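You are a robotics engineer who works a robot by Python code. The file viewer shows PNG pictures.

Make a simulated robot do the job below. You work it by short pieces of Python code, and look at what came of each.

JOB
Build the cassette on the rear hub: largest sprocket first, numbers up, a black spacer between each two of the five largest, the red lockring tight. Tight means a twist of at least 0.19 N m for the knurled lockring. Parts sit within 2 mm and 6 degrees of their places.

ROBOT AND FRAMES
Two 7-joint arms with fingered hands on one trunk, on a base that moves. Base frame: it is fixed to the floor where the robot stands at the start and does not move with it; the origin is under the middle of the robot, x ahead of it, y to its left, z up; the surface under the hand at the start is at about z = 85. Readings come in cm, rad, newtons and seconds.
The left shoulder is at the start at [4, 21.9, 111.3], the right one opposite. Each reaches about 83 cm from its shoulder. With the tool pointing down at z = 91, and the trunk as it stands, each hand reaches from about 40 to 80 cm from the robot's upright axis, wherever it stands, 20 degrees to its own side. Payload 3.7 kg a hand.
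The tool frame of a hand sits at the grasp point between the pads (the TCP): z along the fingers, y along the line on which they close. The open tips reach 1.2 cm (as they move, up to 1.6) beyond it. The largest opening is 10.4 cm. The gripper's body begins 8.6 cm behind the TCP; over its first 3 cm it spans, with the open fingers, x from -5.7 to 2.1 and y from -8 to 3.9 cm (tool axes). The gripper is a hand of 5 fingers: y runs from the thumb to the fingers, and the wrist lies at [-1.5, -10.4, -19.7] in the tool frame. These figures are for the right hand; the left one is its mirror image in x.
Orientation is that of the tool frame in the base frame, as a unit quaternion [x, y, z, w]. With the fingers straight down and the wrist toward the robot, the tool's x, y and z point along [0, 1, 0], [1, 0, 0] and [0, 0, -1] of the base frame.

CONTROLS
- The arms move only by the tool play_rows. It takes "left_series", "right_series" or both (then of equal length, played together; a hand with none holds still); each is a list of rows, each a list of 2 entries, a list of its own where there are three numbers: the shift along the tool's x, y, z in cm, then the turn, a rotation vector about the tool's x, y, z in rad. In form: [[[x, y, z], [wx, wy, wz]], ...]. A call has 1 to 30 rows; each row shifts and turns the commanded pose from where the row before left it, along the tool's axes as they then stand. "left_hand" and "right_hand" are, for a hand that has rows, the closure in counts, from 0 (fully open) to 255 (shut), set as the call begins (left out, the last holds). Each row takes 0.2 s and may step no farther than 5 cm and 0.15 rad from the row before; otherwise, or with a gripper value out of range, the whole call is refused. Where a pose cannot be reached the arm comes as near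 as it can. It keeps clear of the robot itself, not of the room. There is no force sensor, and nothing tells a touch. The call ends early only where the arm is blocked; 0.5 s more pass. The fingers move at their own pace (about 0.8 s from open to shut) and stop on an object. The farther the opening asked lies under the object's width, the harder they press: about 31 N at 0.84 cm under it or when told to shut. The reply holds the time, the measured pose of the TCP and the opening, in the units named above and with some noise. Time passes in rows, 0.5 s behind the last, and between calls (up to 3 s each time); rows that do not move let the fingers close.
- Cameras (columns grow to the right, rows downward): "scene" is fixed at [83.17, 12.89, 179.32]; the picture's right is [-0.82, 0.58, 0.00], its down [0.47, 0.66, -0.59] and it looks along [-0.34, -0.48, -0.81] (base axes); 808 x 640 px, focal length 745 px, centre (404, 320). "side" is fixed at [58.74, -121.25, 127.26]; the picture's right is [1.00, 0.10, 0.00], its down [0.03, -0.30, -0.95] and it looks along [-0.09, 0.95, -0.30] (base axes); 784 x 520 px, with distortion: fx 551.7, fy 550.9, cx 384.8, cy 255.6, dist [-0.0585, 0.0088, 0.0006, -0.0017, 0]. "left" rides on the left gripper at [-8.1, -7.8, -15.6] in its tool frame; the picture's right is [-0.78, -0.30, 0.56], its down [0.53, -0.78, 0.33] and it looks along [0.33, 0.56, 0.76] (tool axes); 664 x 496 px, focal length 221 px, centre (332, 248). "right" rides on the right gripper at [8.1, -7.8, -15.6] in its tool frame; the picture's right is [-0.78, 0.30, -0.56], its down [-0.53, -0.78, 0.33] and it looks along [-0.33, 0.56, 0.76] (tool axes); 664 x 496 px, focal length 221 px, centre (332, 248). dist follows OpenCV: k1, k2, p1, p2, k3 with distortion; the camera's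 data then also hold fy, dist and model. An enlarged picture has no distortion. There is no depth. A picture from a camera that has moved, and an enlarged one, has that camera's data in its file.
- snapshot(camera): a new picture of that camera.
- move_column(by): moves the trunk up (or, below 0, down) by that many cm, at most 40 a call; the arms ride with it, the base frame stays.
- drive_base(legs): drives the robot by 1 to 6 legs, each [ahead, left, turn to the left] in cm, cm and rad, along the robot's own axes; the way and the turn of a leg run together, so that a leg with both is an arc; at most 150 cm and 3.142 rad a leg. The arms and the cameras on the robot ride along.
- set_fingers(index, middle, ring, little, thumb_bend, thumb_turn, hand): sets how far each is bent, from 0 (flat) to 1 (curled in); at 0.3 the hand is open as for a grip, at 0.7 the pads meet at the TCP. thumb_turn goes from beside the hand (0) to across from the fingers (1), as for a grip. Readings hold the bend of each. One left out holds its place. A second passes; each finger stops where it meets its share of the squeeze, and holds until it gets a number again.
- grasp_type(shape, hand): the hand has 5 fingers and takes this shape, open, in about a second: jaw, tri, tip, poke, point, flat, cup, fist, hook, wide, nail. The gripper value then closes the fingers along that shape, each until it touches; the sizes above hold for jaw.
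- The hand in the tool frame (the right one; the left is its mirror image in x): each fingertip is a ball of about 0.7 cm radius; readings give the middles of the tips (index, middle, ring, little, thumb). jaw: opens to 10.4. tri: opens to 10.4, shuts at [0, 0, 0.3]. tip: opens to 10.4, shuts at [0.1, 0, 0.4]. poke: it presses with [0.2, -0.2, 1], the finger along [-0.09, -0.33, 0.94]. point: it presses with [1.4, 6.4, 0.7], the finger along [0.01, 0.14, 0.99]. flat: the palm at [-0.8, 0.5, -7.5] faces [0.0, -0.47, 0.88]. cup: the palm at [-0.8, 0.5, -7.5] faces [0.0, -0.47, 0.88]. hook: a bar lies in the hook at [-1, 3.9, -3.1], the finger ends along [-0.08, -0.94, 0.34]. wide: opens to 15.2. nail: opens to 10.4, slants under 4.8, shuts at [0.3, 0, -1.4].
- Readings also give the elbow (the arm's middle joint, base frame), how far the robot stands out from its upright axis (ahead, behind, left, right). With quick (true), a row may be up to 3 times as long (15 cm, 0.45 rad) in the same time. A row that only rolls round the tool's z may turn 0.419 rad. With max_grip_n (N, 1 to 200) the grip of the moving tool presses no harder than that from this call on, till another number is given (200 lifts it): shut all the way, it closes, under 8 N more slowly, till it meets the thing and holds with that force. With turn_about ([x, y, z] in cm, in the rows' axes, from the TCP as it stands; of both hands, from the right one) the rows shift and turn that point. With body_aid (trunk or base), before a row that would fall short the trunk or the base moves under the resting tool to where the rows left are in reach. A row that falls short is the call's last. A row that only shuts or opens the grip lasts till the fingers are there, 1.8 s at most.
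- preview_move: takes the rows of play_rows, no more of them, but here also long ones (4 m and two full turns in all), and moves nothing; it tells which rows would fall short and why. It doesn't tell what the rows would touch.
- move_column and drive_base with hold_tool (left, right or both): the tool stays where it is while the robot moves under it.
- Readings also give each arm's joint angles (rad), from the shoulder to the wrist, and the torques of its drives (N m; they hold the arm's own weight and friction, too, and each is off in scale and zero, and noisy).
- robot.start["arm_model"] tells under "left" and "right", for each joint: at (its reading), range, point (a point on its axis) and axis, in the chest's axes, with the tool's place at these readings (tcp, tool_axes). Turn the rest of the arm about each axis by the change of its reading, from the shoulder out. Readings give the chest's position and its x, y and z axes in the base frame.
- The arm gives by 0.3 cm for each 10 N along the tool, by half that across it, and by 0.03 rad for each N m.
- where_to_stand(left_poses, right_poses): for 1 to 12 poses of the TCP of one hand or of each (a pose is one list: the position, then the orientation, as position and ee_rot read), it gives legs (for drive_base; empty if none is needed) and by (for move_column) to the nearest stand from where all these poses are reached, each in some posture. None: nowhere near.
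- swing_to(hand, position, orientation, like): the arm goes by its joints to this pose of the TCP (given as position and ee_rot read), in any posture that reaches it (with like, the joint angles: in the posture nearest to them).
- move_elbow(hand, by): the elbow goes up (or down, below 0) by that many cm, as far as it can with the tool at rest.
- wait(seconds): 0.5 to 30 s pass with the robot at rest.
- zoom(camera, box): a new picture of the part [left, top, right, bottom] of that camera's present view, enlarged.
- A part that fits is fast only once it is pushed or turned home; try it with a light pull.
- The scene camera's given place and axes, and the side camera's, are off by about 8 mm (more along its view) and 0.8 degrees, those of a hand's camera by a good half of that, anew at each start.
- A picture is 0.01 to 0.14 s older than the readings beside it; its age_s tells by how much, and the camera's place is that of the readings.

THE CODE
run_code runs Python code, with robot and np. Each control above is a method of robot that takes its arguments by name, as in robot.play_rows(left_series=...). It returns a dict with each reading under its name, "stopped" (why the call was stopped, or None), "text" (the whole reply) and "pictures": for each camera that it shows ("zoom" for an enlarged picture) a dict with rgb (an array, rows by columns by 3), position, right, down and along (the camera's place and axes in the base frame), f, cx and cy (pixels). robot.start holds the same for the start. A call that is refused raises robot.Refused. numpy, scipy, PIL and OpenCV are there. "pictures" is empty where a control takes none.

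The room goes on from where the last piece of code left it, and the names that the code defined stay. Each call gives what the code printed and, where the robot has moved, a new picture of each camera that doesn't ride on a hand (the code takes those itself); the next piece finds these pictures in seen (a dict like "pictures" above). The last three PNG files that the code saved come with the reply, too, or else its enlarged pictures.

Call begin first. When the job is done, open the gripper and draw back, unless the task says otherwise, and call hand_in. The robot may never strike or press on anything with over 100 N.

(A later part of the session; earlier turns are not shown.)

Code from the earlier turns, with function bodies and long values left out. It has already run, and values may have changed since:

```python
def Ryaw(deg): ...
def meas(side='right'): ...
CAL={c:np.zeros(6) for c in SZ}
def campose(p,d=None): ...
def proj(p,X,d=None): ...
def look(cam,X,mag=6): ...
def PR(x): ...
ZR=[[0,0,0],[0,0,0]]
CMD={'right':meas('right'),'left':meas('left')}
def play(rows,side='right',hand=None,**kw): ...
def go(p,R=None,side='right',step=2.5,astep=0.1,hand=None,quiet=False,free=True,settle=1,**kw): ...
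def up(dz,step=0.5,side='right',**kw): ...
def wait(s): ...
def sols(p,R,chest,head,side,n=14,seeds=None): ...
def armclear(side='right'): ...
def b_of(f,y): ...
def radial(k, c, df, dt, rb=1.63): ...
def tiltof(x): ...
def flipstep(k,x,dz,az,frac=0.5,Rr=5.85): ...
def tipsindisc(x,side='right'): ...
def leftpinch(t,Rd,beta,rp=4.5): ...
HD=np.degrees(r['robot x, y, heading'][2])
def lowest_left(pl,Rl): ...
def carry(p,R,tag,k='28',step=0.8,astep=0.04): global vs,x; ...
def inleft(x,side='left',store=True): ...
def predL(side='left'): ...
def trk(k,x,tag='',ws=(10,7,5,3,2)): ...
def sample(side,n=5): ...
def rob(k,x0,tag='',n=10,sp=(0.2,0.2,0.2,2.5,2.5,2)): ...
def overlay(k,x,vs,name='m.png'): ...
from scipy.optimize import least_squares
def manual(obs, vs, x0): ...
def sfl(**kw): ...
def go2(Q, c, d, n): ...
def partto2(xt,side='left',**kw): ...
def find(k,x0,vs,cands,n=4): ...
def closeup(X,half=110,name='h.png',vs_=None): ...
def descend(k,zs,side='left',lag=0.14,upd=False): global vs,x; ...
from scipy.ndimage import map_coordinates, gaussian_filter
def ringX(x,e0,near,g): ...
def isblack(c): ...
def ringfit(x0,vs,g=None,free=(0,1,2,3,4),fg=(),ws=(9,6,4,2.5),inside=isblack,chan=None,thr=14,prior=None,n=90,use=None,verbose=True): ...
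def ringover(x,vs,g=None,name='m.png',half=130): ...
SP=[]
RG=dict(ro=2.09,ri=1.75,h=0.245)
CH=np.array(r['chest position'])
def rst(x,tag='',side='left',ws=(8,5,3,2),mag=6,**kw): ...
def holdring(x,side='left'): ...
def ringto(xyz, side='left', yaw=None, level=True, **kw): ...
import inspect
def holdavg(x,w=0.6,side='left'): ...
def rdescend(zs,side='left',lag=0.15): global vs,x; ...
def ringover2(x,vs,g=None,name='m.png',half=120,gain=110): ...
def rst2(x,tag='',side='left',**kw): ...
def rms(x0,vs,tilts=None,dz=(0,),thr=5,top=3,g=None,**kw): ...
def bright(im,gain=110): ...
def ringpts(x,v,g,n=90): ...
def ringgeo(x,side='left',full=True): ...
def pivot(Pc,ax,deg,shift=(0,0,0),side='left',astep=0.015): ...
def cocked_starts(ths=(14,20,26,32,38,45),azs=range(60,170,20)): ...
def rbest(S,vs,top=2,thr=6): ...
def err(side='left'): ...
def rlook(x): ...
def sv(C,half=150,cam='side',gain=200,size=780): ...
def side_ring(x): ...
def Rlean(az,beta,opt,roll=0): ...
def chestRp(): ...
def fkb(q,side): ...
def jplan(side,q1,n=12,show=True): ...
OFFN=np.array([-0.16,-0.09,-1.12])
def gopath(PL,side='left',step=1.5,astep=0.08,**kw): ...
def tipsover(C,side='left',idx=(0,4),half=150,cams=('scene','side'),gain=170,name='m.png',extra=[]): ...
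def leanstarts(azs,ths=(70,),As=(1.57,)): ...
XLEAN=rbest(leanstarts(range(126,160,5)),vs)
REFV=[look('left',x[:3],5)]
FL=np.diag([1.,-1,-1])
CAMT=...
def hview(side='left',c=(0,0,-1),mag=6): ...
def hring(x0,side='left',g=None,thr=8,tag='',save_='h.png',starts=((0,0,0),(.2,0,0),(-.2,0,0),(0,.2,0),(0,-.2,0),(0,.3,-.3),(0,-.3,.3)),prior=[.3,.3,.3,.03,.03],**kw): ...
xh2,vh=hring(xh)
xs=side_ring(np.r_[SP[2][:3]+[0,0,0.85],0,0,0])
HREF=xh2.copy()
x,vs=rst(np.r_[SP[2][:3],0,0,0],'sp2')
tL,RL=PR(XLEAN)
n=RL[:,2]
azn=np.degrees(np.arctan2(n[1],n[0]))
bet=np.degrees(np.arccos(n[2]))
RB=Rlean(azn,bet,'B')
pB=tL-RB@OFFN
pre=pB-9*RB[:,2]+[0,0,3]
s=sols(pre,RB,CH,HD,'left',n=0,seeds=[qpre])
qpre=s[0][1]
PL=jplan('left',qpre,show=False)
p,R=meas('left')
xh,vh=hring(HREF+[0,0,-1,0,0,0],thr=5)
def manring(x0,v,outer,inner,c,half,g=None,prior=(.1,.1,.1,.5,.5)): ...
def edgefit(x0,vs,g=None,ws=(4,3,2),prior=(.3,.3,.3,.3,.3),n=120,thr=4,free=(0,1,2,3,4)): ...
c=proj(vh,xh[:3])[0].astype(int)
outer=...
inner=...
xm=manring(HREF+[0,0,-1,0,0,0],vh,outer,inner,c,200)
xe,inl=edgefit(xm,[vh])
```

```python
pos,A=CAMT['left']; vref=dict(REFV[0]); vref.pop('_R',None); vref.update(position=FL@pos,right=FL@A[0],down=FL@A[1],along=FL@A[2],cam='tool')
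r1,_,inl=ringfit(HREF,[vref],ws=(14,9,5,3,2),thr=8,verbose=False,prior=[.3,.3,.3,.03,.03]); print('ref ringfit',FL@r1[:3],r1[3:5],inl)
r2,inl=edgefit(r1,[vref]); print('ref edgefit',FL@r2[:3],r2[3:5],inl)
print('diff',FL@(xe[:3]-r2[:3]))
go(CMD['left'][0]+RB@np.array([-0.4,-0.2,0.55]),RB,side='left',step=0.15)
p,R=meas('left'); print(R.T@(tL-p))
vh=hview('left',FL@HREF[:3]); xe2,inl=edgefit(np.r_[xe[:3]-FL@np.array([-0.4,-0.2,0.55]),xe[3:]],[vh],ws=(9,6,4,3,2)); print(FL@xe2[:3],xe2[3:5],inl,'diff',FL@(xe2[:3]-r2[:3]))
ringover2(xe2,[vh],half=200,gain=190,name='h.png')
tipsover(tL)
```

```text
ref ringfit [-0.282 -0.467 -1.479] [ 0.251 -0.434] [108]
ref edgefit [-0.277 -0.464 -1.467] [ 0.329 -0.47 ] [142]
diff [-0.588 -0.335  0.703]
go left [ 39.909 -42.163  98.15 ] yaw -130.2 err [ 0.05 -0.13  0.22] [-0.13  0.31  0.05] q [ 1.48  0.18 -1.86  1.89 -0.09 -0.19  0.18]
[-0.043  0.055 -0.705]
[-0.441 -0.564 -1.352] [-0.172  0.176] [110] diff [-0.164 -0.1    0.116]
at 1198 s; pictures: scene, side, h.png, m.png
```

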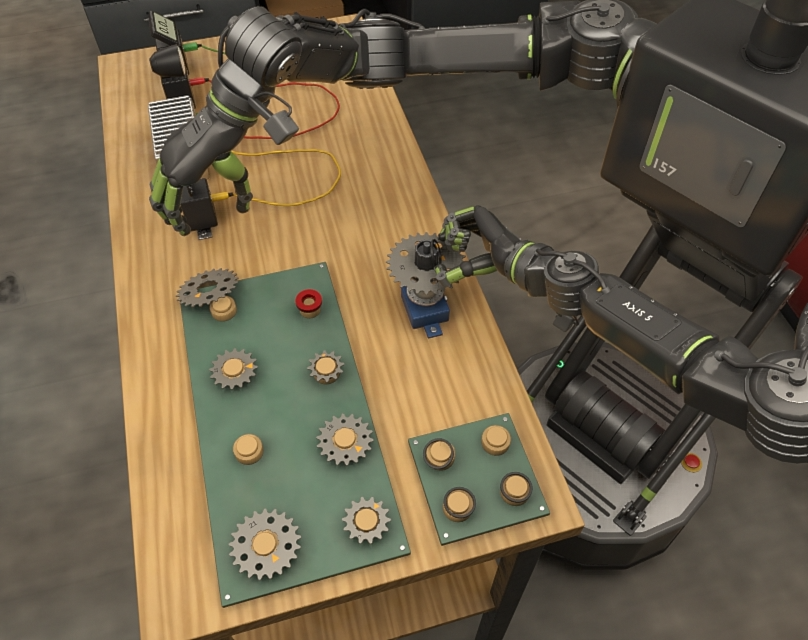

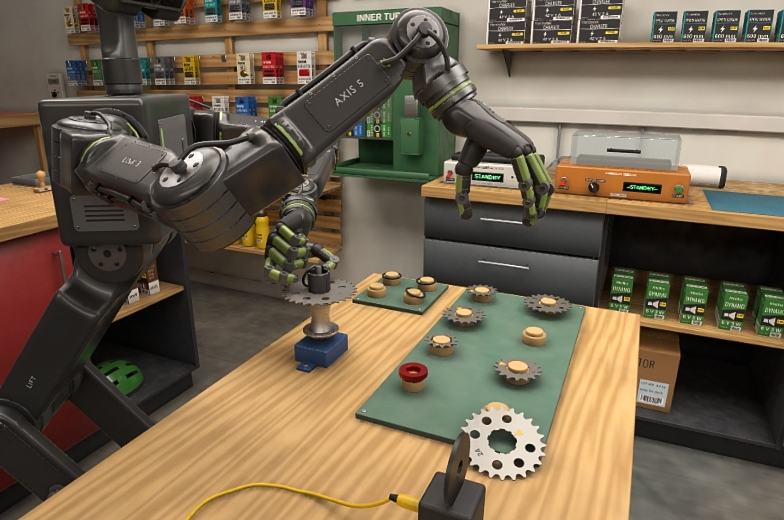

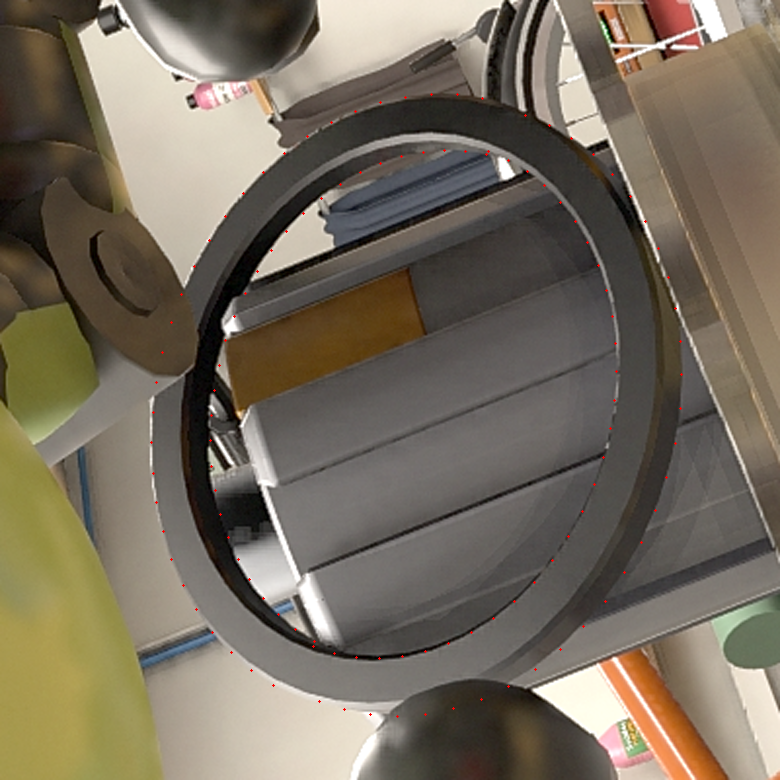

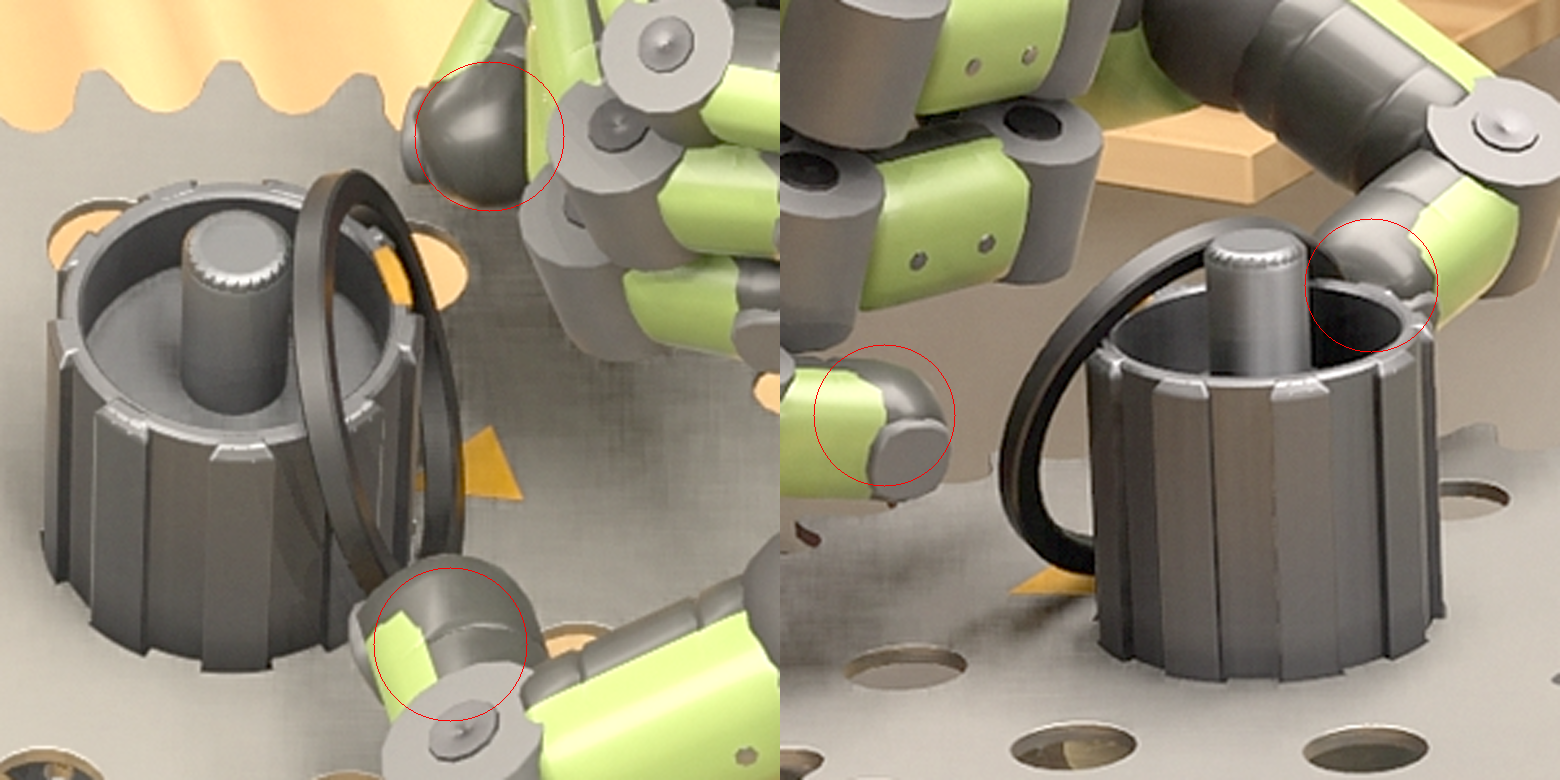

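```python
HREF0=r2.copy()
go(CMD['left'][0]+RB@np.array([0.05,0,0.22]),RB,side='left',step=0.08)
p,R=meas('left'); print(R.T@(tL-p))
vh=hview('left',FL@HREF[:3]); xe3,inl=edgefit(np.r_[xe2[:3]-FL@np.array([0.05,0,0.22]),xe2[3:]],[vh],ws=(9,6,4,3,2)); print(FL@xe3[:3],xe3[3:5],inl,'diff',FL@(xe3[:3]-r2[:3]))
tipsover(tL)
```

```text
go left [ 40.096 -42.345  98.187] yaw -130.2 err [-0.13 -0.1  -0.05] [ 0.34  0.07 -0.3 ] q [ 1.5   0.17 -1.87  1.88 -0.09 -0.18  0.18]
[ 0.132 -0.059 -0.889]
[-0.542 -0.757 -1.778] [0.134 1.782] [87] diff [-0.265 -0.293 -0.311]
at 1199 s; pictures: scene, side, m.png
```

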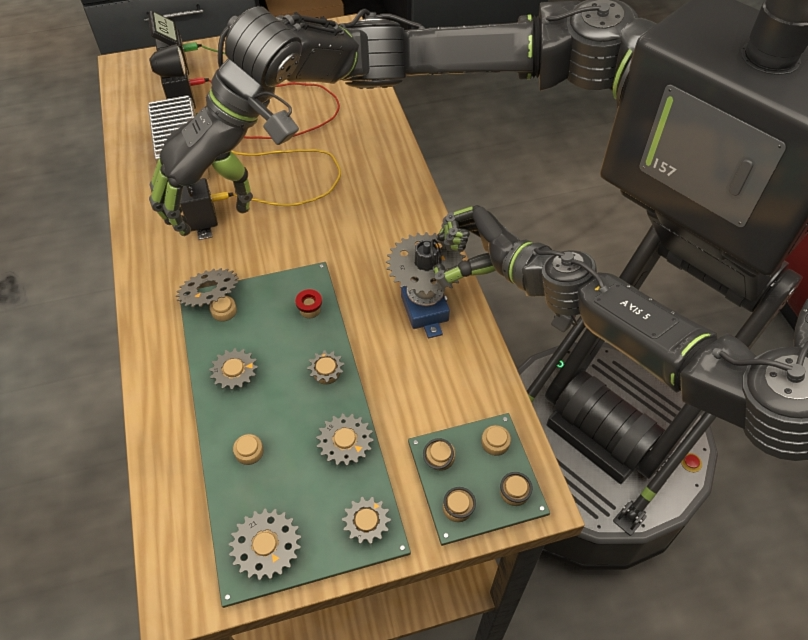

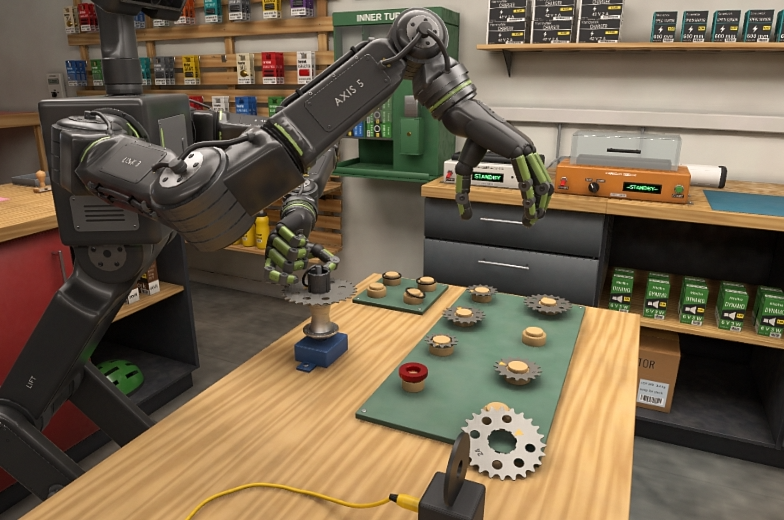

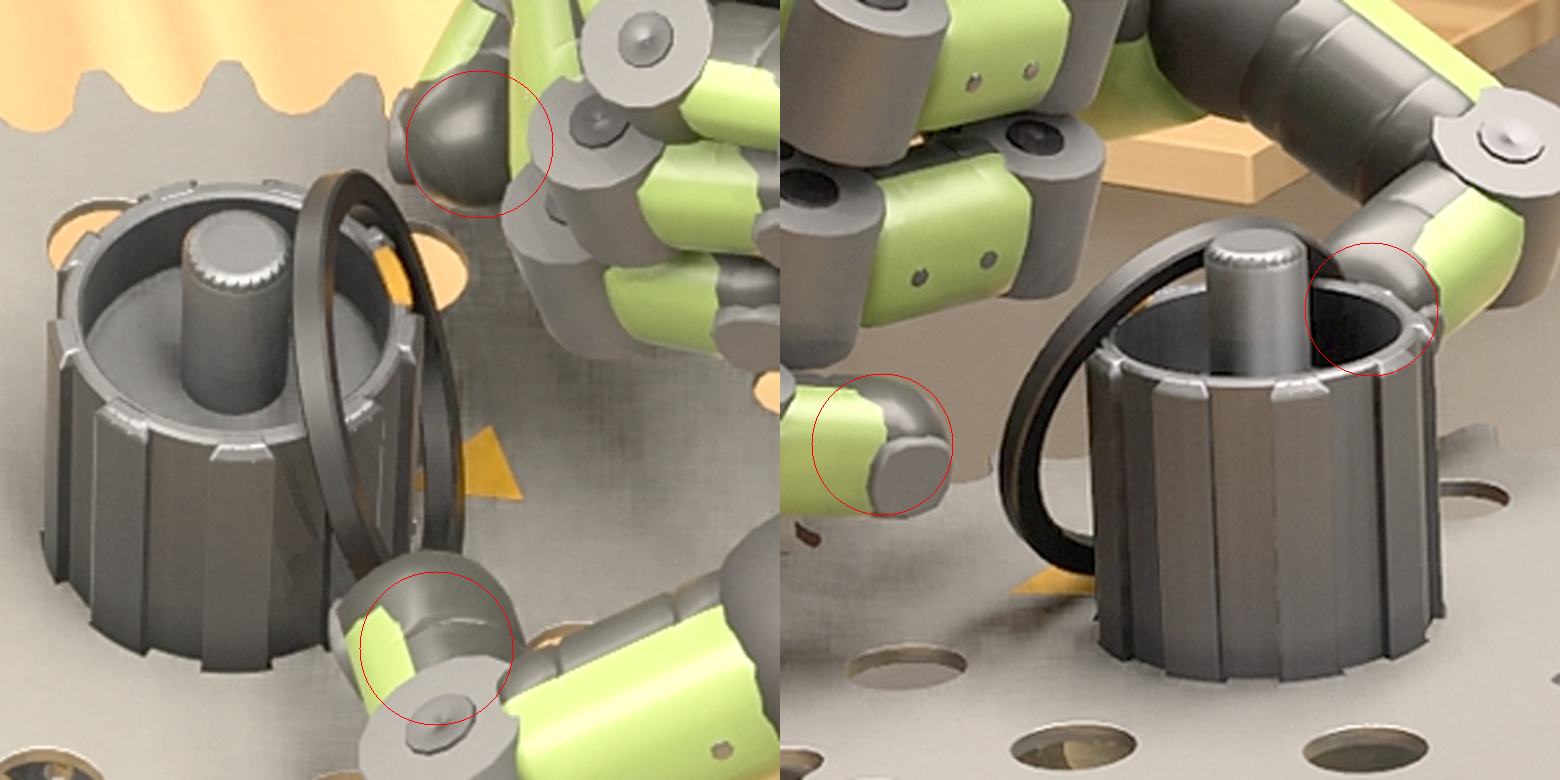

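```python
go(CMD['left'][0]+RB@np.array([0.13,-0.02,0.04]),RB,side='left',step=0.08,free=False)
p,R=meas('left'); print(R.T@(tL-p))
vh=hview('left',FL@HREF[:3])
o=[edgefit(np.r_[HREF0[:3]+FL@(np.array(d)+s*np.array([.43,.41,.8])),0,0],[vh],ws=(7,5,3,2)) for d in ((0,0,0),(-.15,-.1,0)) for s in (-.15,0,.15)]
o.sort(key=lambda t:-t[1][0]); xe3,inl=o[0]; print(FL@xe3[:3],xe3[3:5],inl,'diff',FL@(xe3[:3]-r2[:3]))
ringover2(xe3,[vh],half=235,gain=190,name='h.png')
tipsover(tL)
```

```text
go left [ 40.134 -42.415  98.281] yaw -130.2 err [-0.11 -0.02 -0.03] [-0.   -0.28  0.02] q [ 1.49  0.17 -1.86  1.88 -0.09 -0.2   0.18]
[ 0.028 -0.016 -0.874]
[-0.575 -0.638 -1.604] [-0.008  0.359] [122] diff [-0.298 -0.174 -0.137]
at 1200 s; pictures: scene, side, h.png, m.png
```

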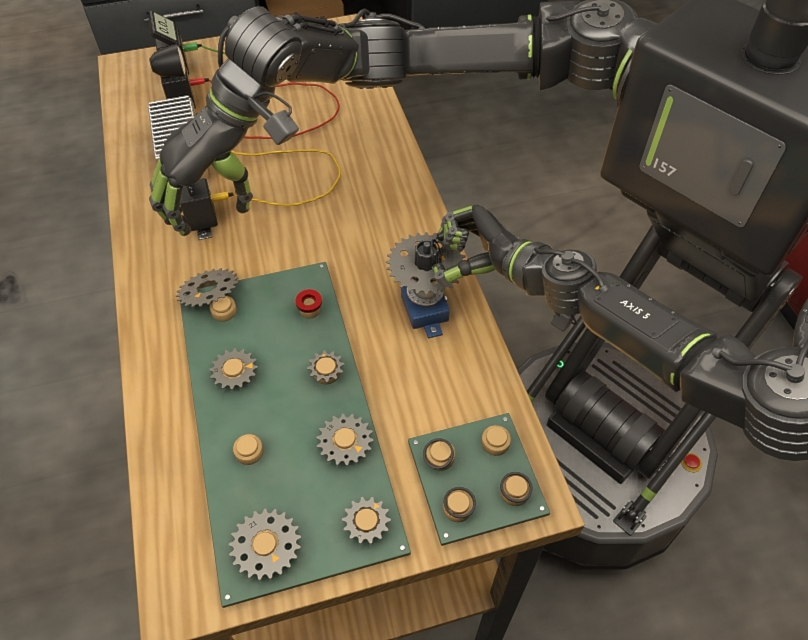

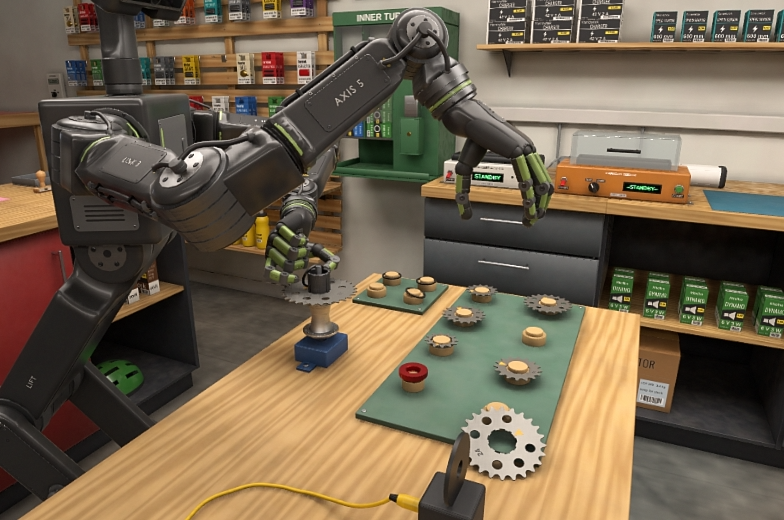

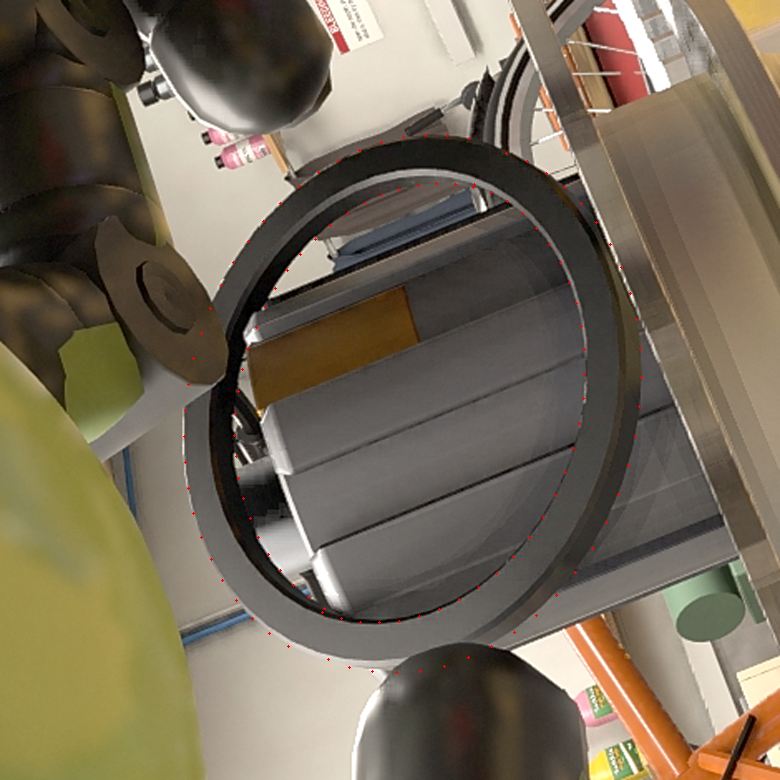

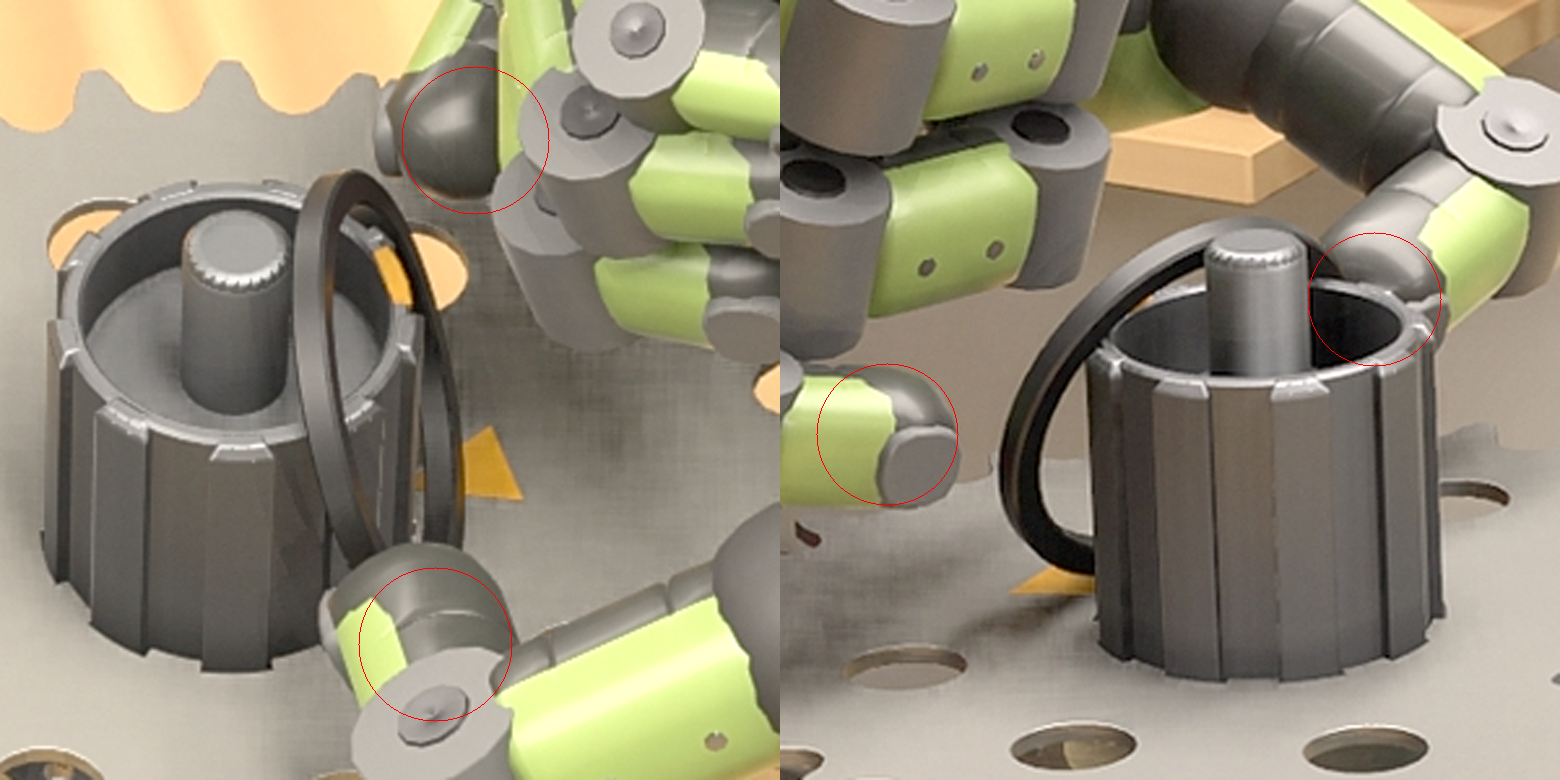

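```python
go(CMD['left'][0]+RB@np.array([-0.02,-0.11,0.02]),RB,side='left',step=0.06,free=False)
vh=hview('left',FL@HREF[:3]); xe4,inl=edgefit(np.r_[xe3[:3]+FL@np.array([0,0.1,0]),0,0],[vh],ws=(7,5,3,2)); d=FL@(xe4[:3]-r2[:3]); print(inl,'diff',d,'at z=0',d-d[2]/0.8*np.array([.43,.41,.8]))
if abs((d-d[2]/0.8*np.array([.43,.41,.8]))[1])<0.12:
    play([ZR]*6,'left',255,max_grip_n=5); err()
vh=hview('left',FL@HREF[:3]); xe4,inl=edgefit(xe4,[vh],ws=(9,7,5,3,2),prior=(.3,.3,.3,.05,.05)); print(FL@(xe4[:3]-r2[:3]),xe4[3:5],inl)
ringover2(xe4,[vh],half=235,gain=190,name='h.png')
tipsover(tL)
```

```text
go left [ 40.214 -42.338  98.256] yaw -130.2 err [-0.03 -0.   -0.01] [-0.01 -0.37  0.2 ] q [ 1.49  0.17 -1.86  1.88 -0.09 -0.19  0.18]
[124] diff [-0.298 -0.026 -0.118] at z=0 [-0.235  0.035  0.   ]
   err [-0.05  0.04 -0.04] [-0.08 -0.32  0.08] [[-0.25, 2.49, -1.4], [0.84, -0.32, -5.65], [0.0, -2.76, -1.53]]
[-0.217 -0.029 -0.047] [ 0.536 -2.539] [133]
at 1202 s; pictures: scene, side, h.png, m.png
```

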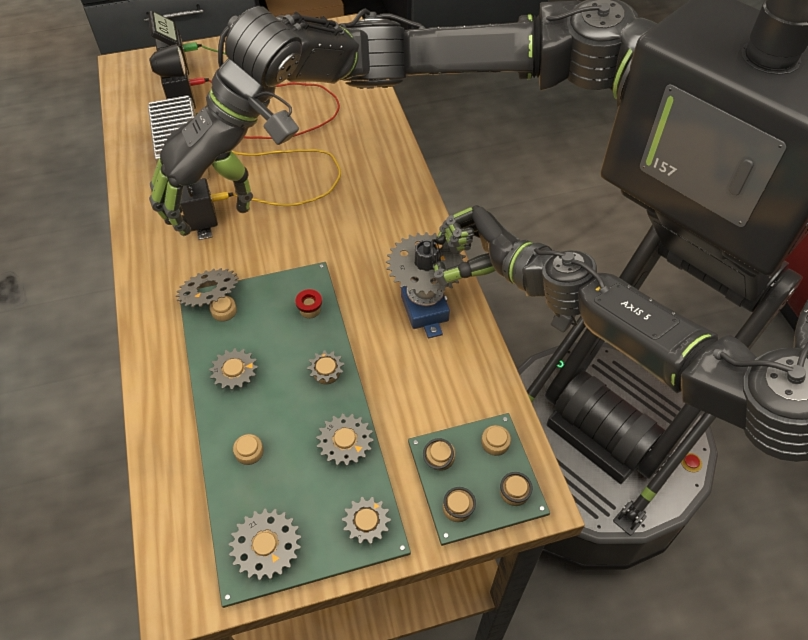

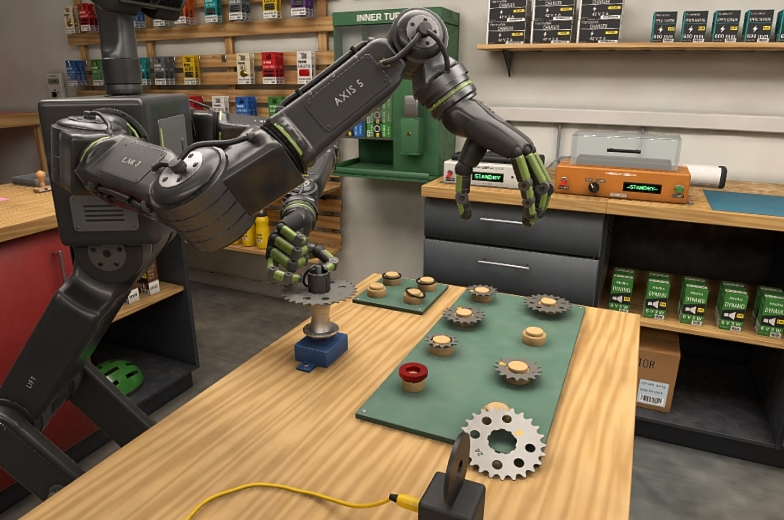

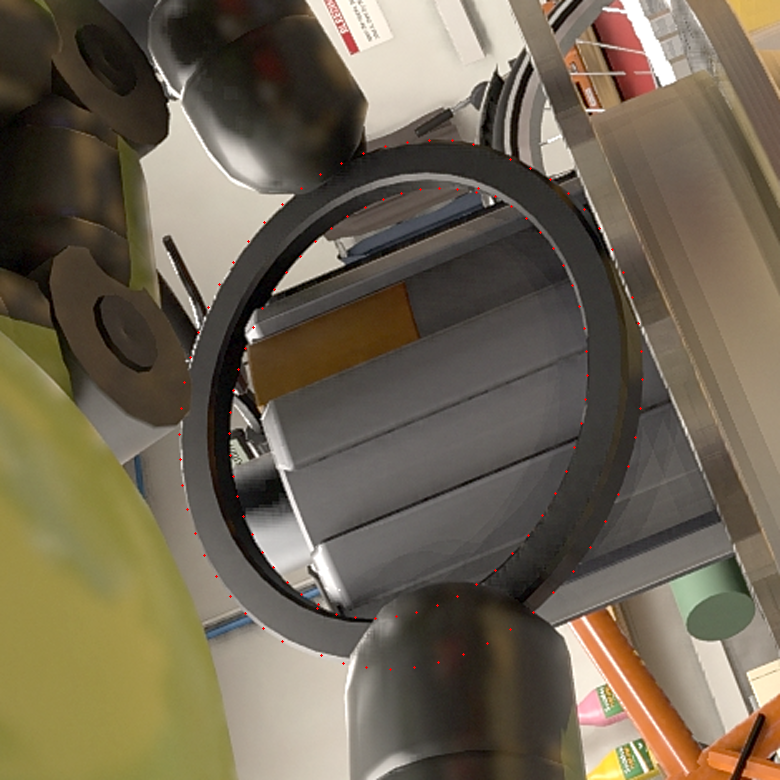

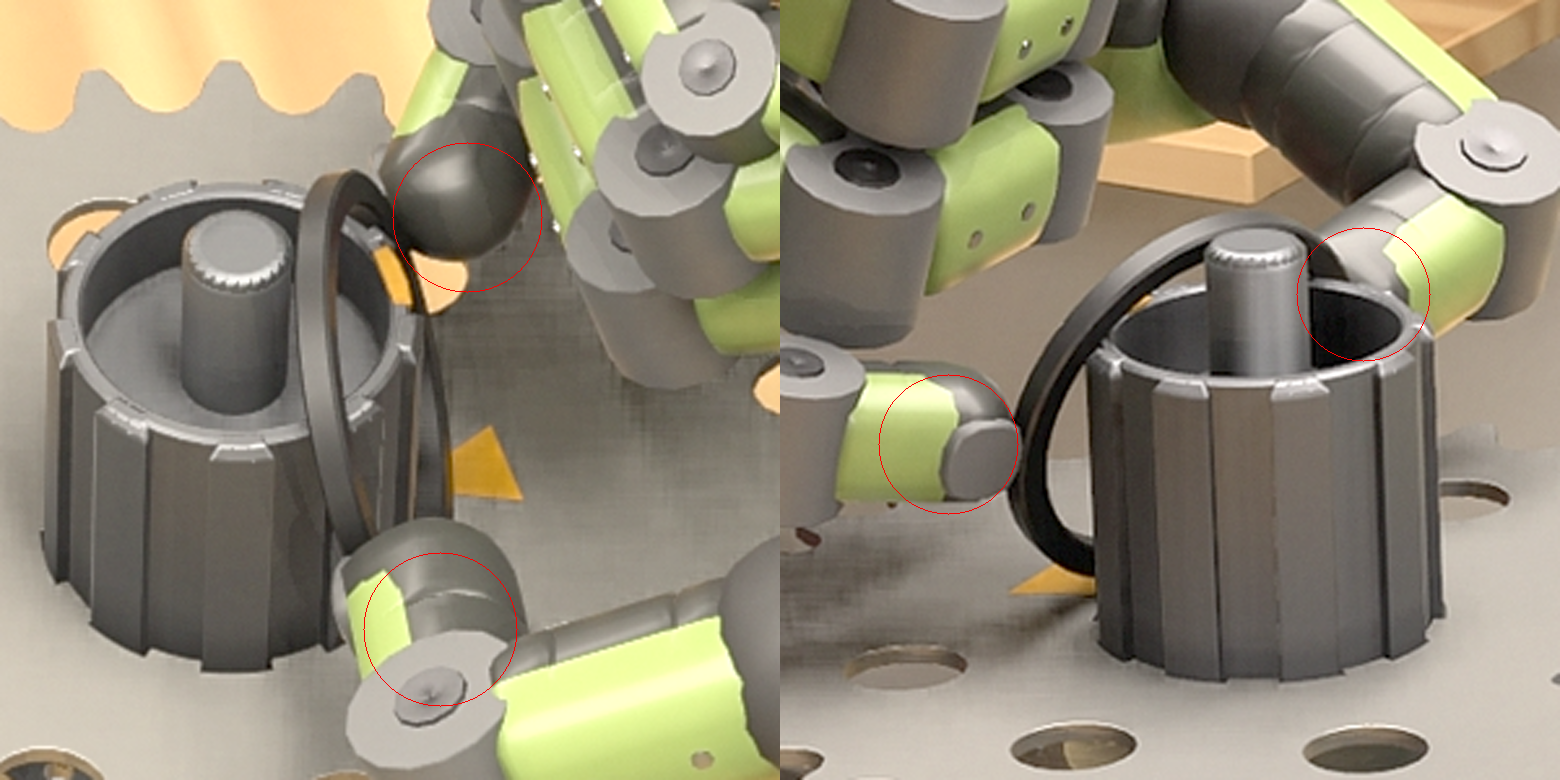

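```python
def hfit(x0,side='left',name='h.png',tag='',**kw):
    v=hview(side,FL@HREF[:3]); o=[edgefit(np.r_[x0[:3]+FL@(s*np.array([.43,.41,.8])),x0[3:5]+np.array(t)],[v],ws=(7,5,3,2),prior=(.3,.3,.3,.05,.05),**kw) for s,t in ((0,(0,0)),(.15,(0,0)),(-.15,(0,0)),(0,(0,5)),(0,(0,-5)))]
    o.sort(key=lambda t:-t[1][0]); xx,inl=o[0]; print(tag,'hand diff',np.round(FL@(xx[:3]-HREF0[:3]),2),'tilt',np.round(xx[3:5],1),inl)
    if name: ringover2(xx,[v],half=235,gain=190,name=name)
    return xx,v
go(CMD['left'][0]-0.5*RB[:,2]+[0,0,0.25],RB,side='left',step=0.12,quiet=True)
xe,vh=hfit(xe4,name=None); wait(2); xe,vh=hfit(xe); err()
tipsover(tL)
```

```text
hand diff [-0.2   0.01  0.07] tilt [-0.1 -3.1] [126]
 hand diff [-0.24 -0.04 -0.03] tilt [ 0.5 -2.9] [135]
   err [ 0.02 -0.09 -0.04] [ 0.03 -0.2   0.17] [[-0.25, 2.49, -1.4], [0.89, -0.3, -5.72], [-0.17, -2.68, -1.49]]
at 1206 s; pictures: scene, side, h.png, m.png
```

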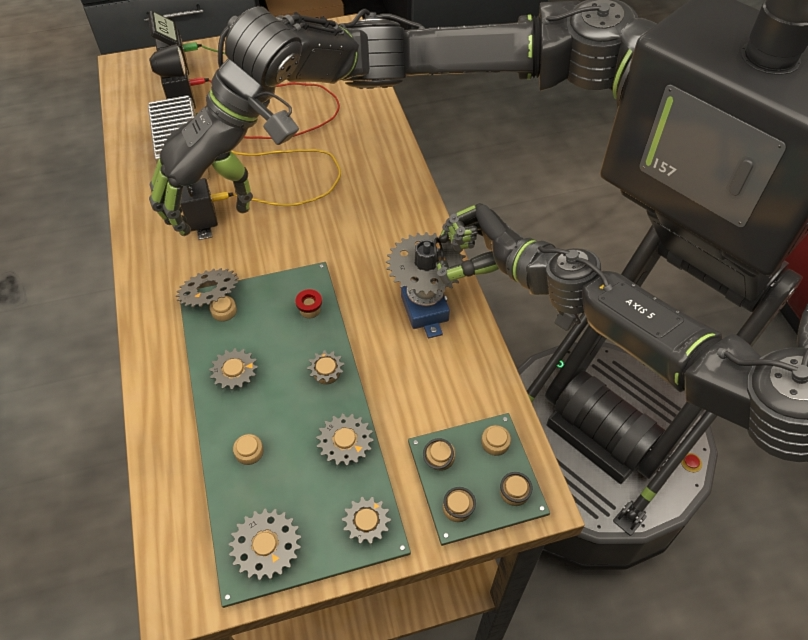

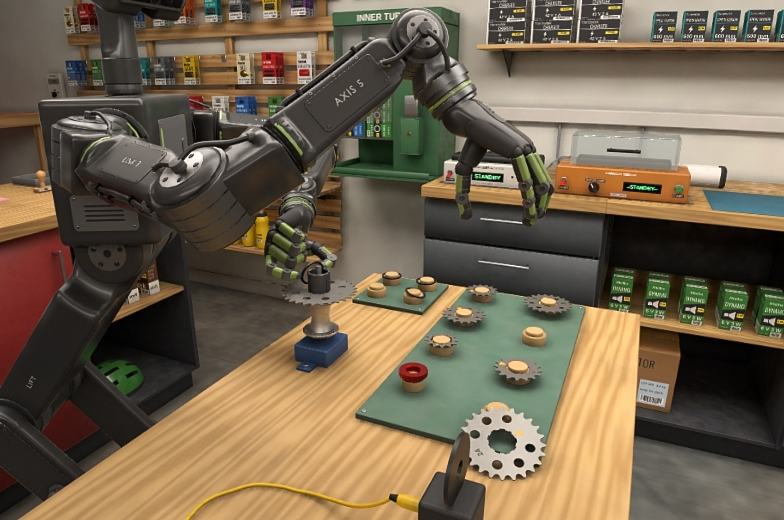

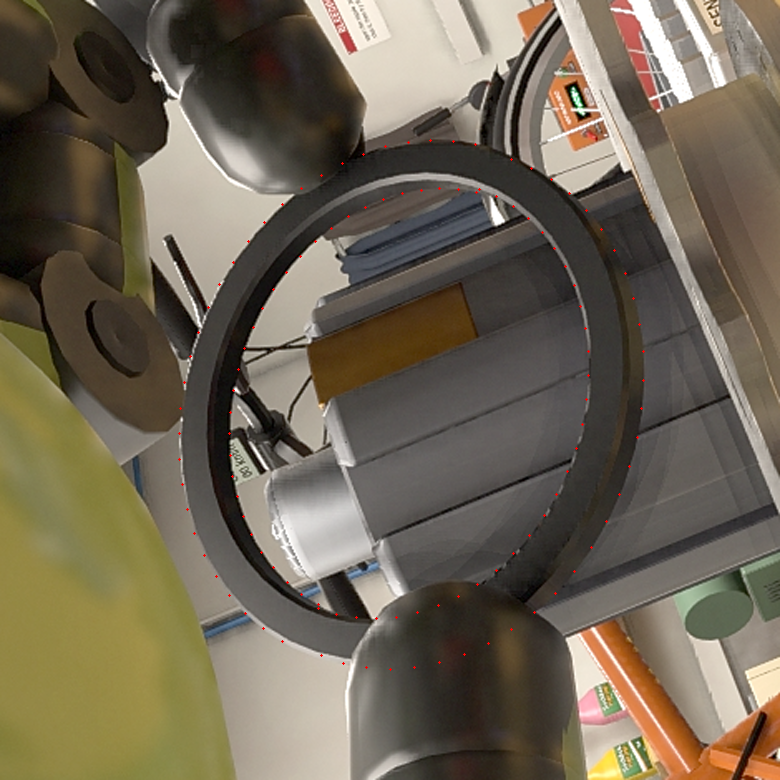

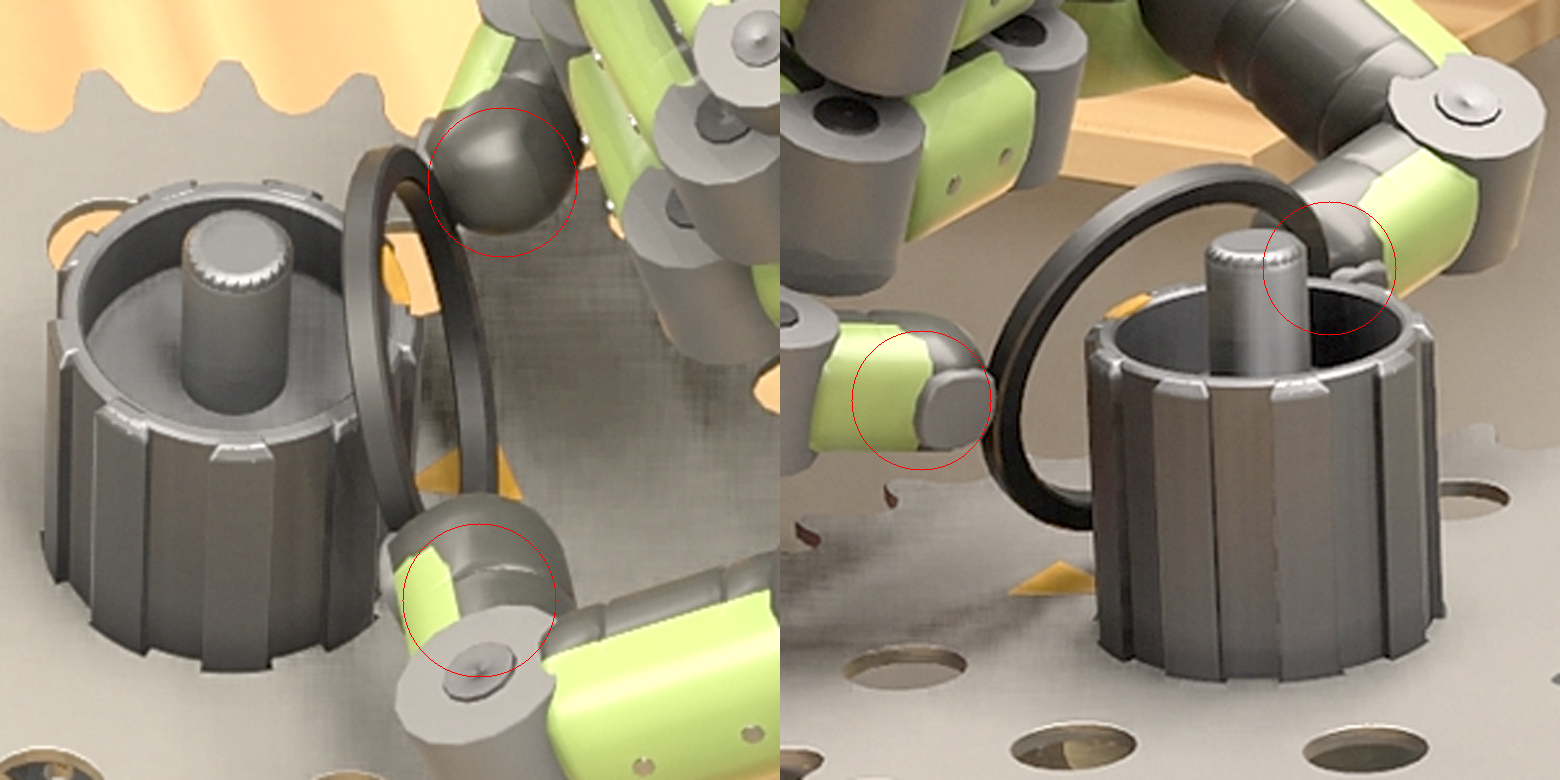

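```python
go(CMD['left'][0]-1.5*RB[:,2]+[0,0,1.5],RB,side='left',step=0.3,quiet=True)
go(np.array([43,-35,102.5]),RB,side='left',step=0.7)
s=sols([46,-32,103],Ryaw(-40),CH,HD,'left',n=0,seeds=[np.array([1.55,0.2,-1.41,1.71,1.23,-1.14,0.73])]); q1=s[0][1]
PL2=jplan('left',q1)
xe,vh=hfit(xe)
```

```text
go left [ 43.  -35.  102.5] yaw -130.2 err [ 0.1  -0.11  0.04] [-0.45  0.16  0.03] q [ 1.62  0.39 -1.86  1.94 -0.03 -0.    0.2 ]
[ 45.2 -35.1 103.6] z [ 0.76 -0.53 -0.38] cam [ 34. -19. 101.]
[ 47.2 -35.1 104.4] z [ 0.78 -0.45 -0.44] cam [ 34. -21. 103.]
[ 48.9 -34.9 104.9] z [ 0.78 -0.37 -0.51] cam [ 34. -22. 104.]
[ 50.2 -34.5 105.1] z [ 0.76 -0.29 -0.58] cam [ 34. -24. 106.]
[ 51.2 -34.2 105.1] z [ 0.72 -0.23 -0.66] cam [ 34. -25. 107.]
[ 51.7 -33.8 104.9] z [ 0.66 -0.17 -0.73] cam [ 34. -27. 109.]
[ 51.9 -33.4 104.5] z [ 0.58 -0.12 -0.8 ] cam [ 34. -28. 110.]
[ 51.5 -33.  104.1] z [ 0.49 -0.09 -0.87] cam [ 34. -29. 112.]
[ 50.8 -32.8 103.6] z [ 0.38 -0.06 -0.92] cam [ 35. -31. 114.]
[ 49.6 -32.5 103.2] z [ 0.26 -0.03 -0.97] cam [ 35. -32. 115.]
[ 48.1 -32.4 102.9] z [ 0.13 -0.01 -0.99] cam [ 35. -33. 117.]
[ 46.2 -32.2 102.8] z [-0.  0. -1.] cam [ 35. -33. 118.]
 hand diff [-0.16  0.01  0.1 ] tilt [-0.7 -4.1] [120]
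at 1211 s; pictures: scene, side, h.png
```

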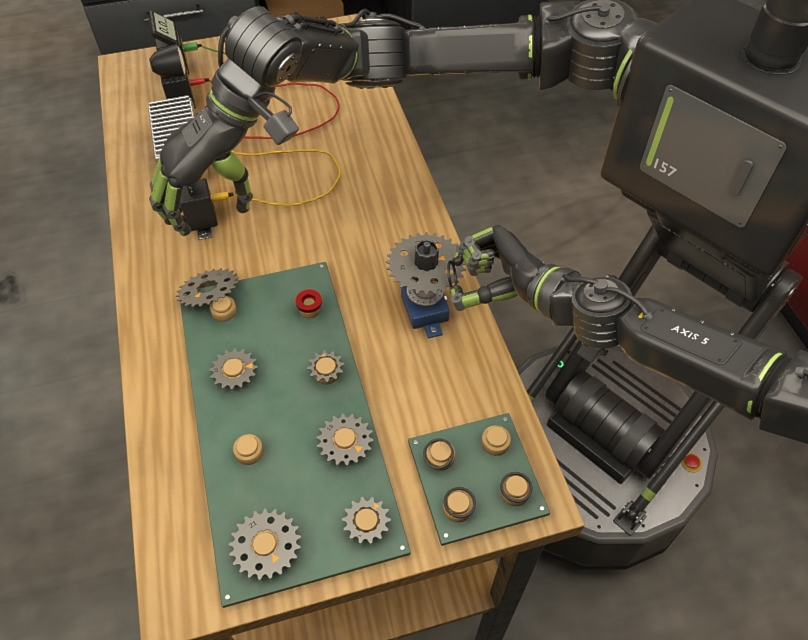

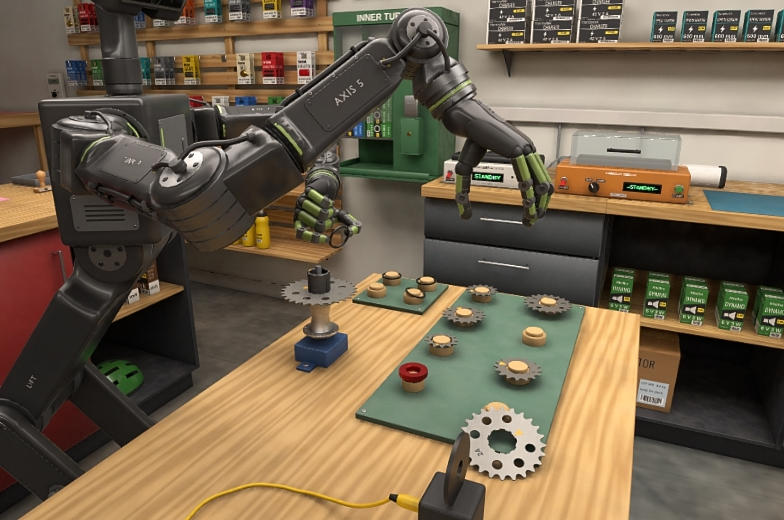

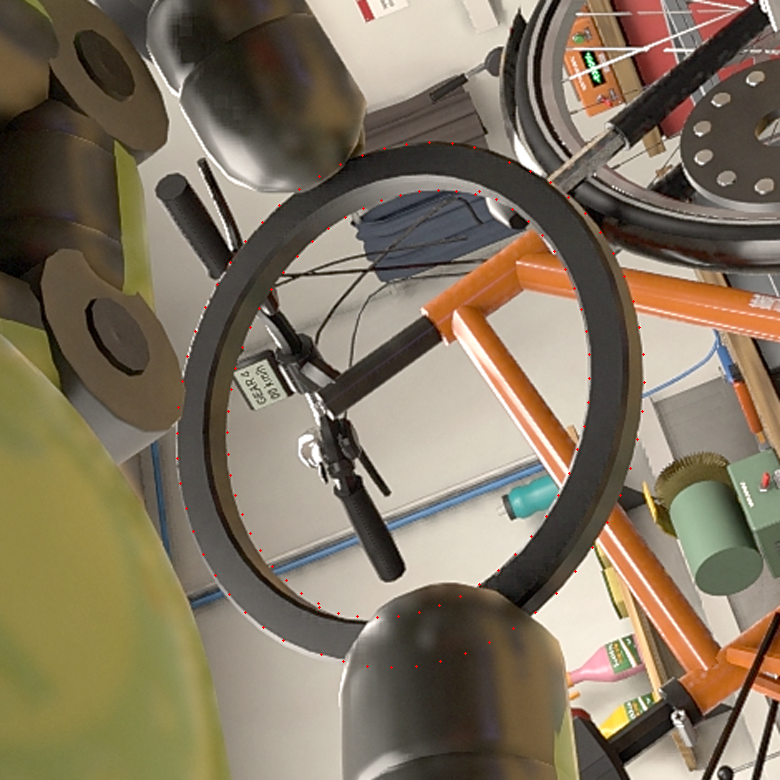

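```python
gopath(PL2[:-1]+[(np.array([46,-32,103.]),Ryaw(-40))],step=1.0,astep=0.06)
xe,vh=hfit(xe)
p,R=CMD['left']; xp=np.r_[p+R@OFFN,0,0,0]
vs=[look('scene',xp[:3],6),look('side',xp[:3],6)]
x=rms(xp,vs,tilts=[(0,0),(3,3),(-3,-3),(3,-3),(-3,3)],thr=8); ringover2(x,vs,gain=180); print(R.T@(x[:3]-p))
```

```text
q [1.888, 0.12, -1.738, 1.679, 1.412, -0.927, 0.822] [30.04, 3.7, 126.93] [0.67, -25.77, 117.2]
   err [-0.06 -0.11 -0.03] [ 0.15  0.07 -0.14] [[-0.2, 2.51, -1.31], [0.89, -0.3, -5.72], [-0.2, -2.57, -1.48]]
 hand diff [-0.29  0.02 -0.  ] tilt [ 1.9 -4.1] [153]
    [43, 105] [ 45.78 -32.36 103.95   4.19  -0.22]
    [43, 105] [ 45.78 -32.36 103.95   4.19  -0.23]
    [39, 51] [ 45.81 -32.34 104.11  -1.06  -2.25]
[-0.37   0.053 -0.959]
at 1219 s; pictures: scene, side, h.png, m.png
```

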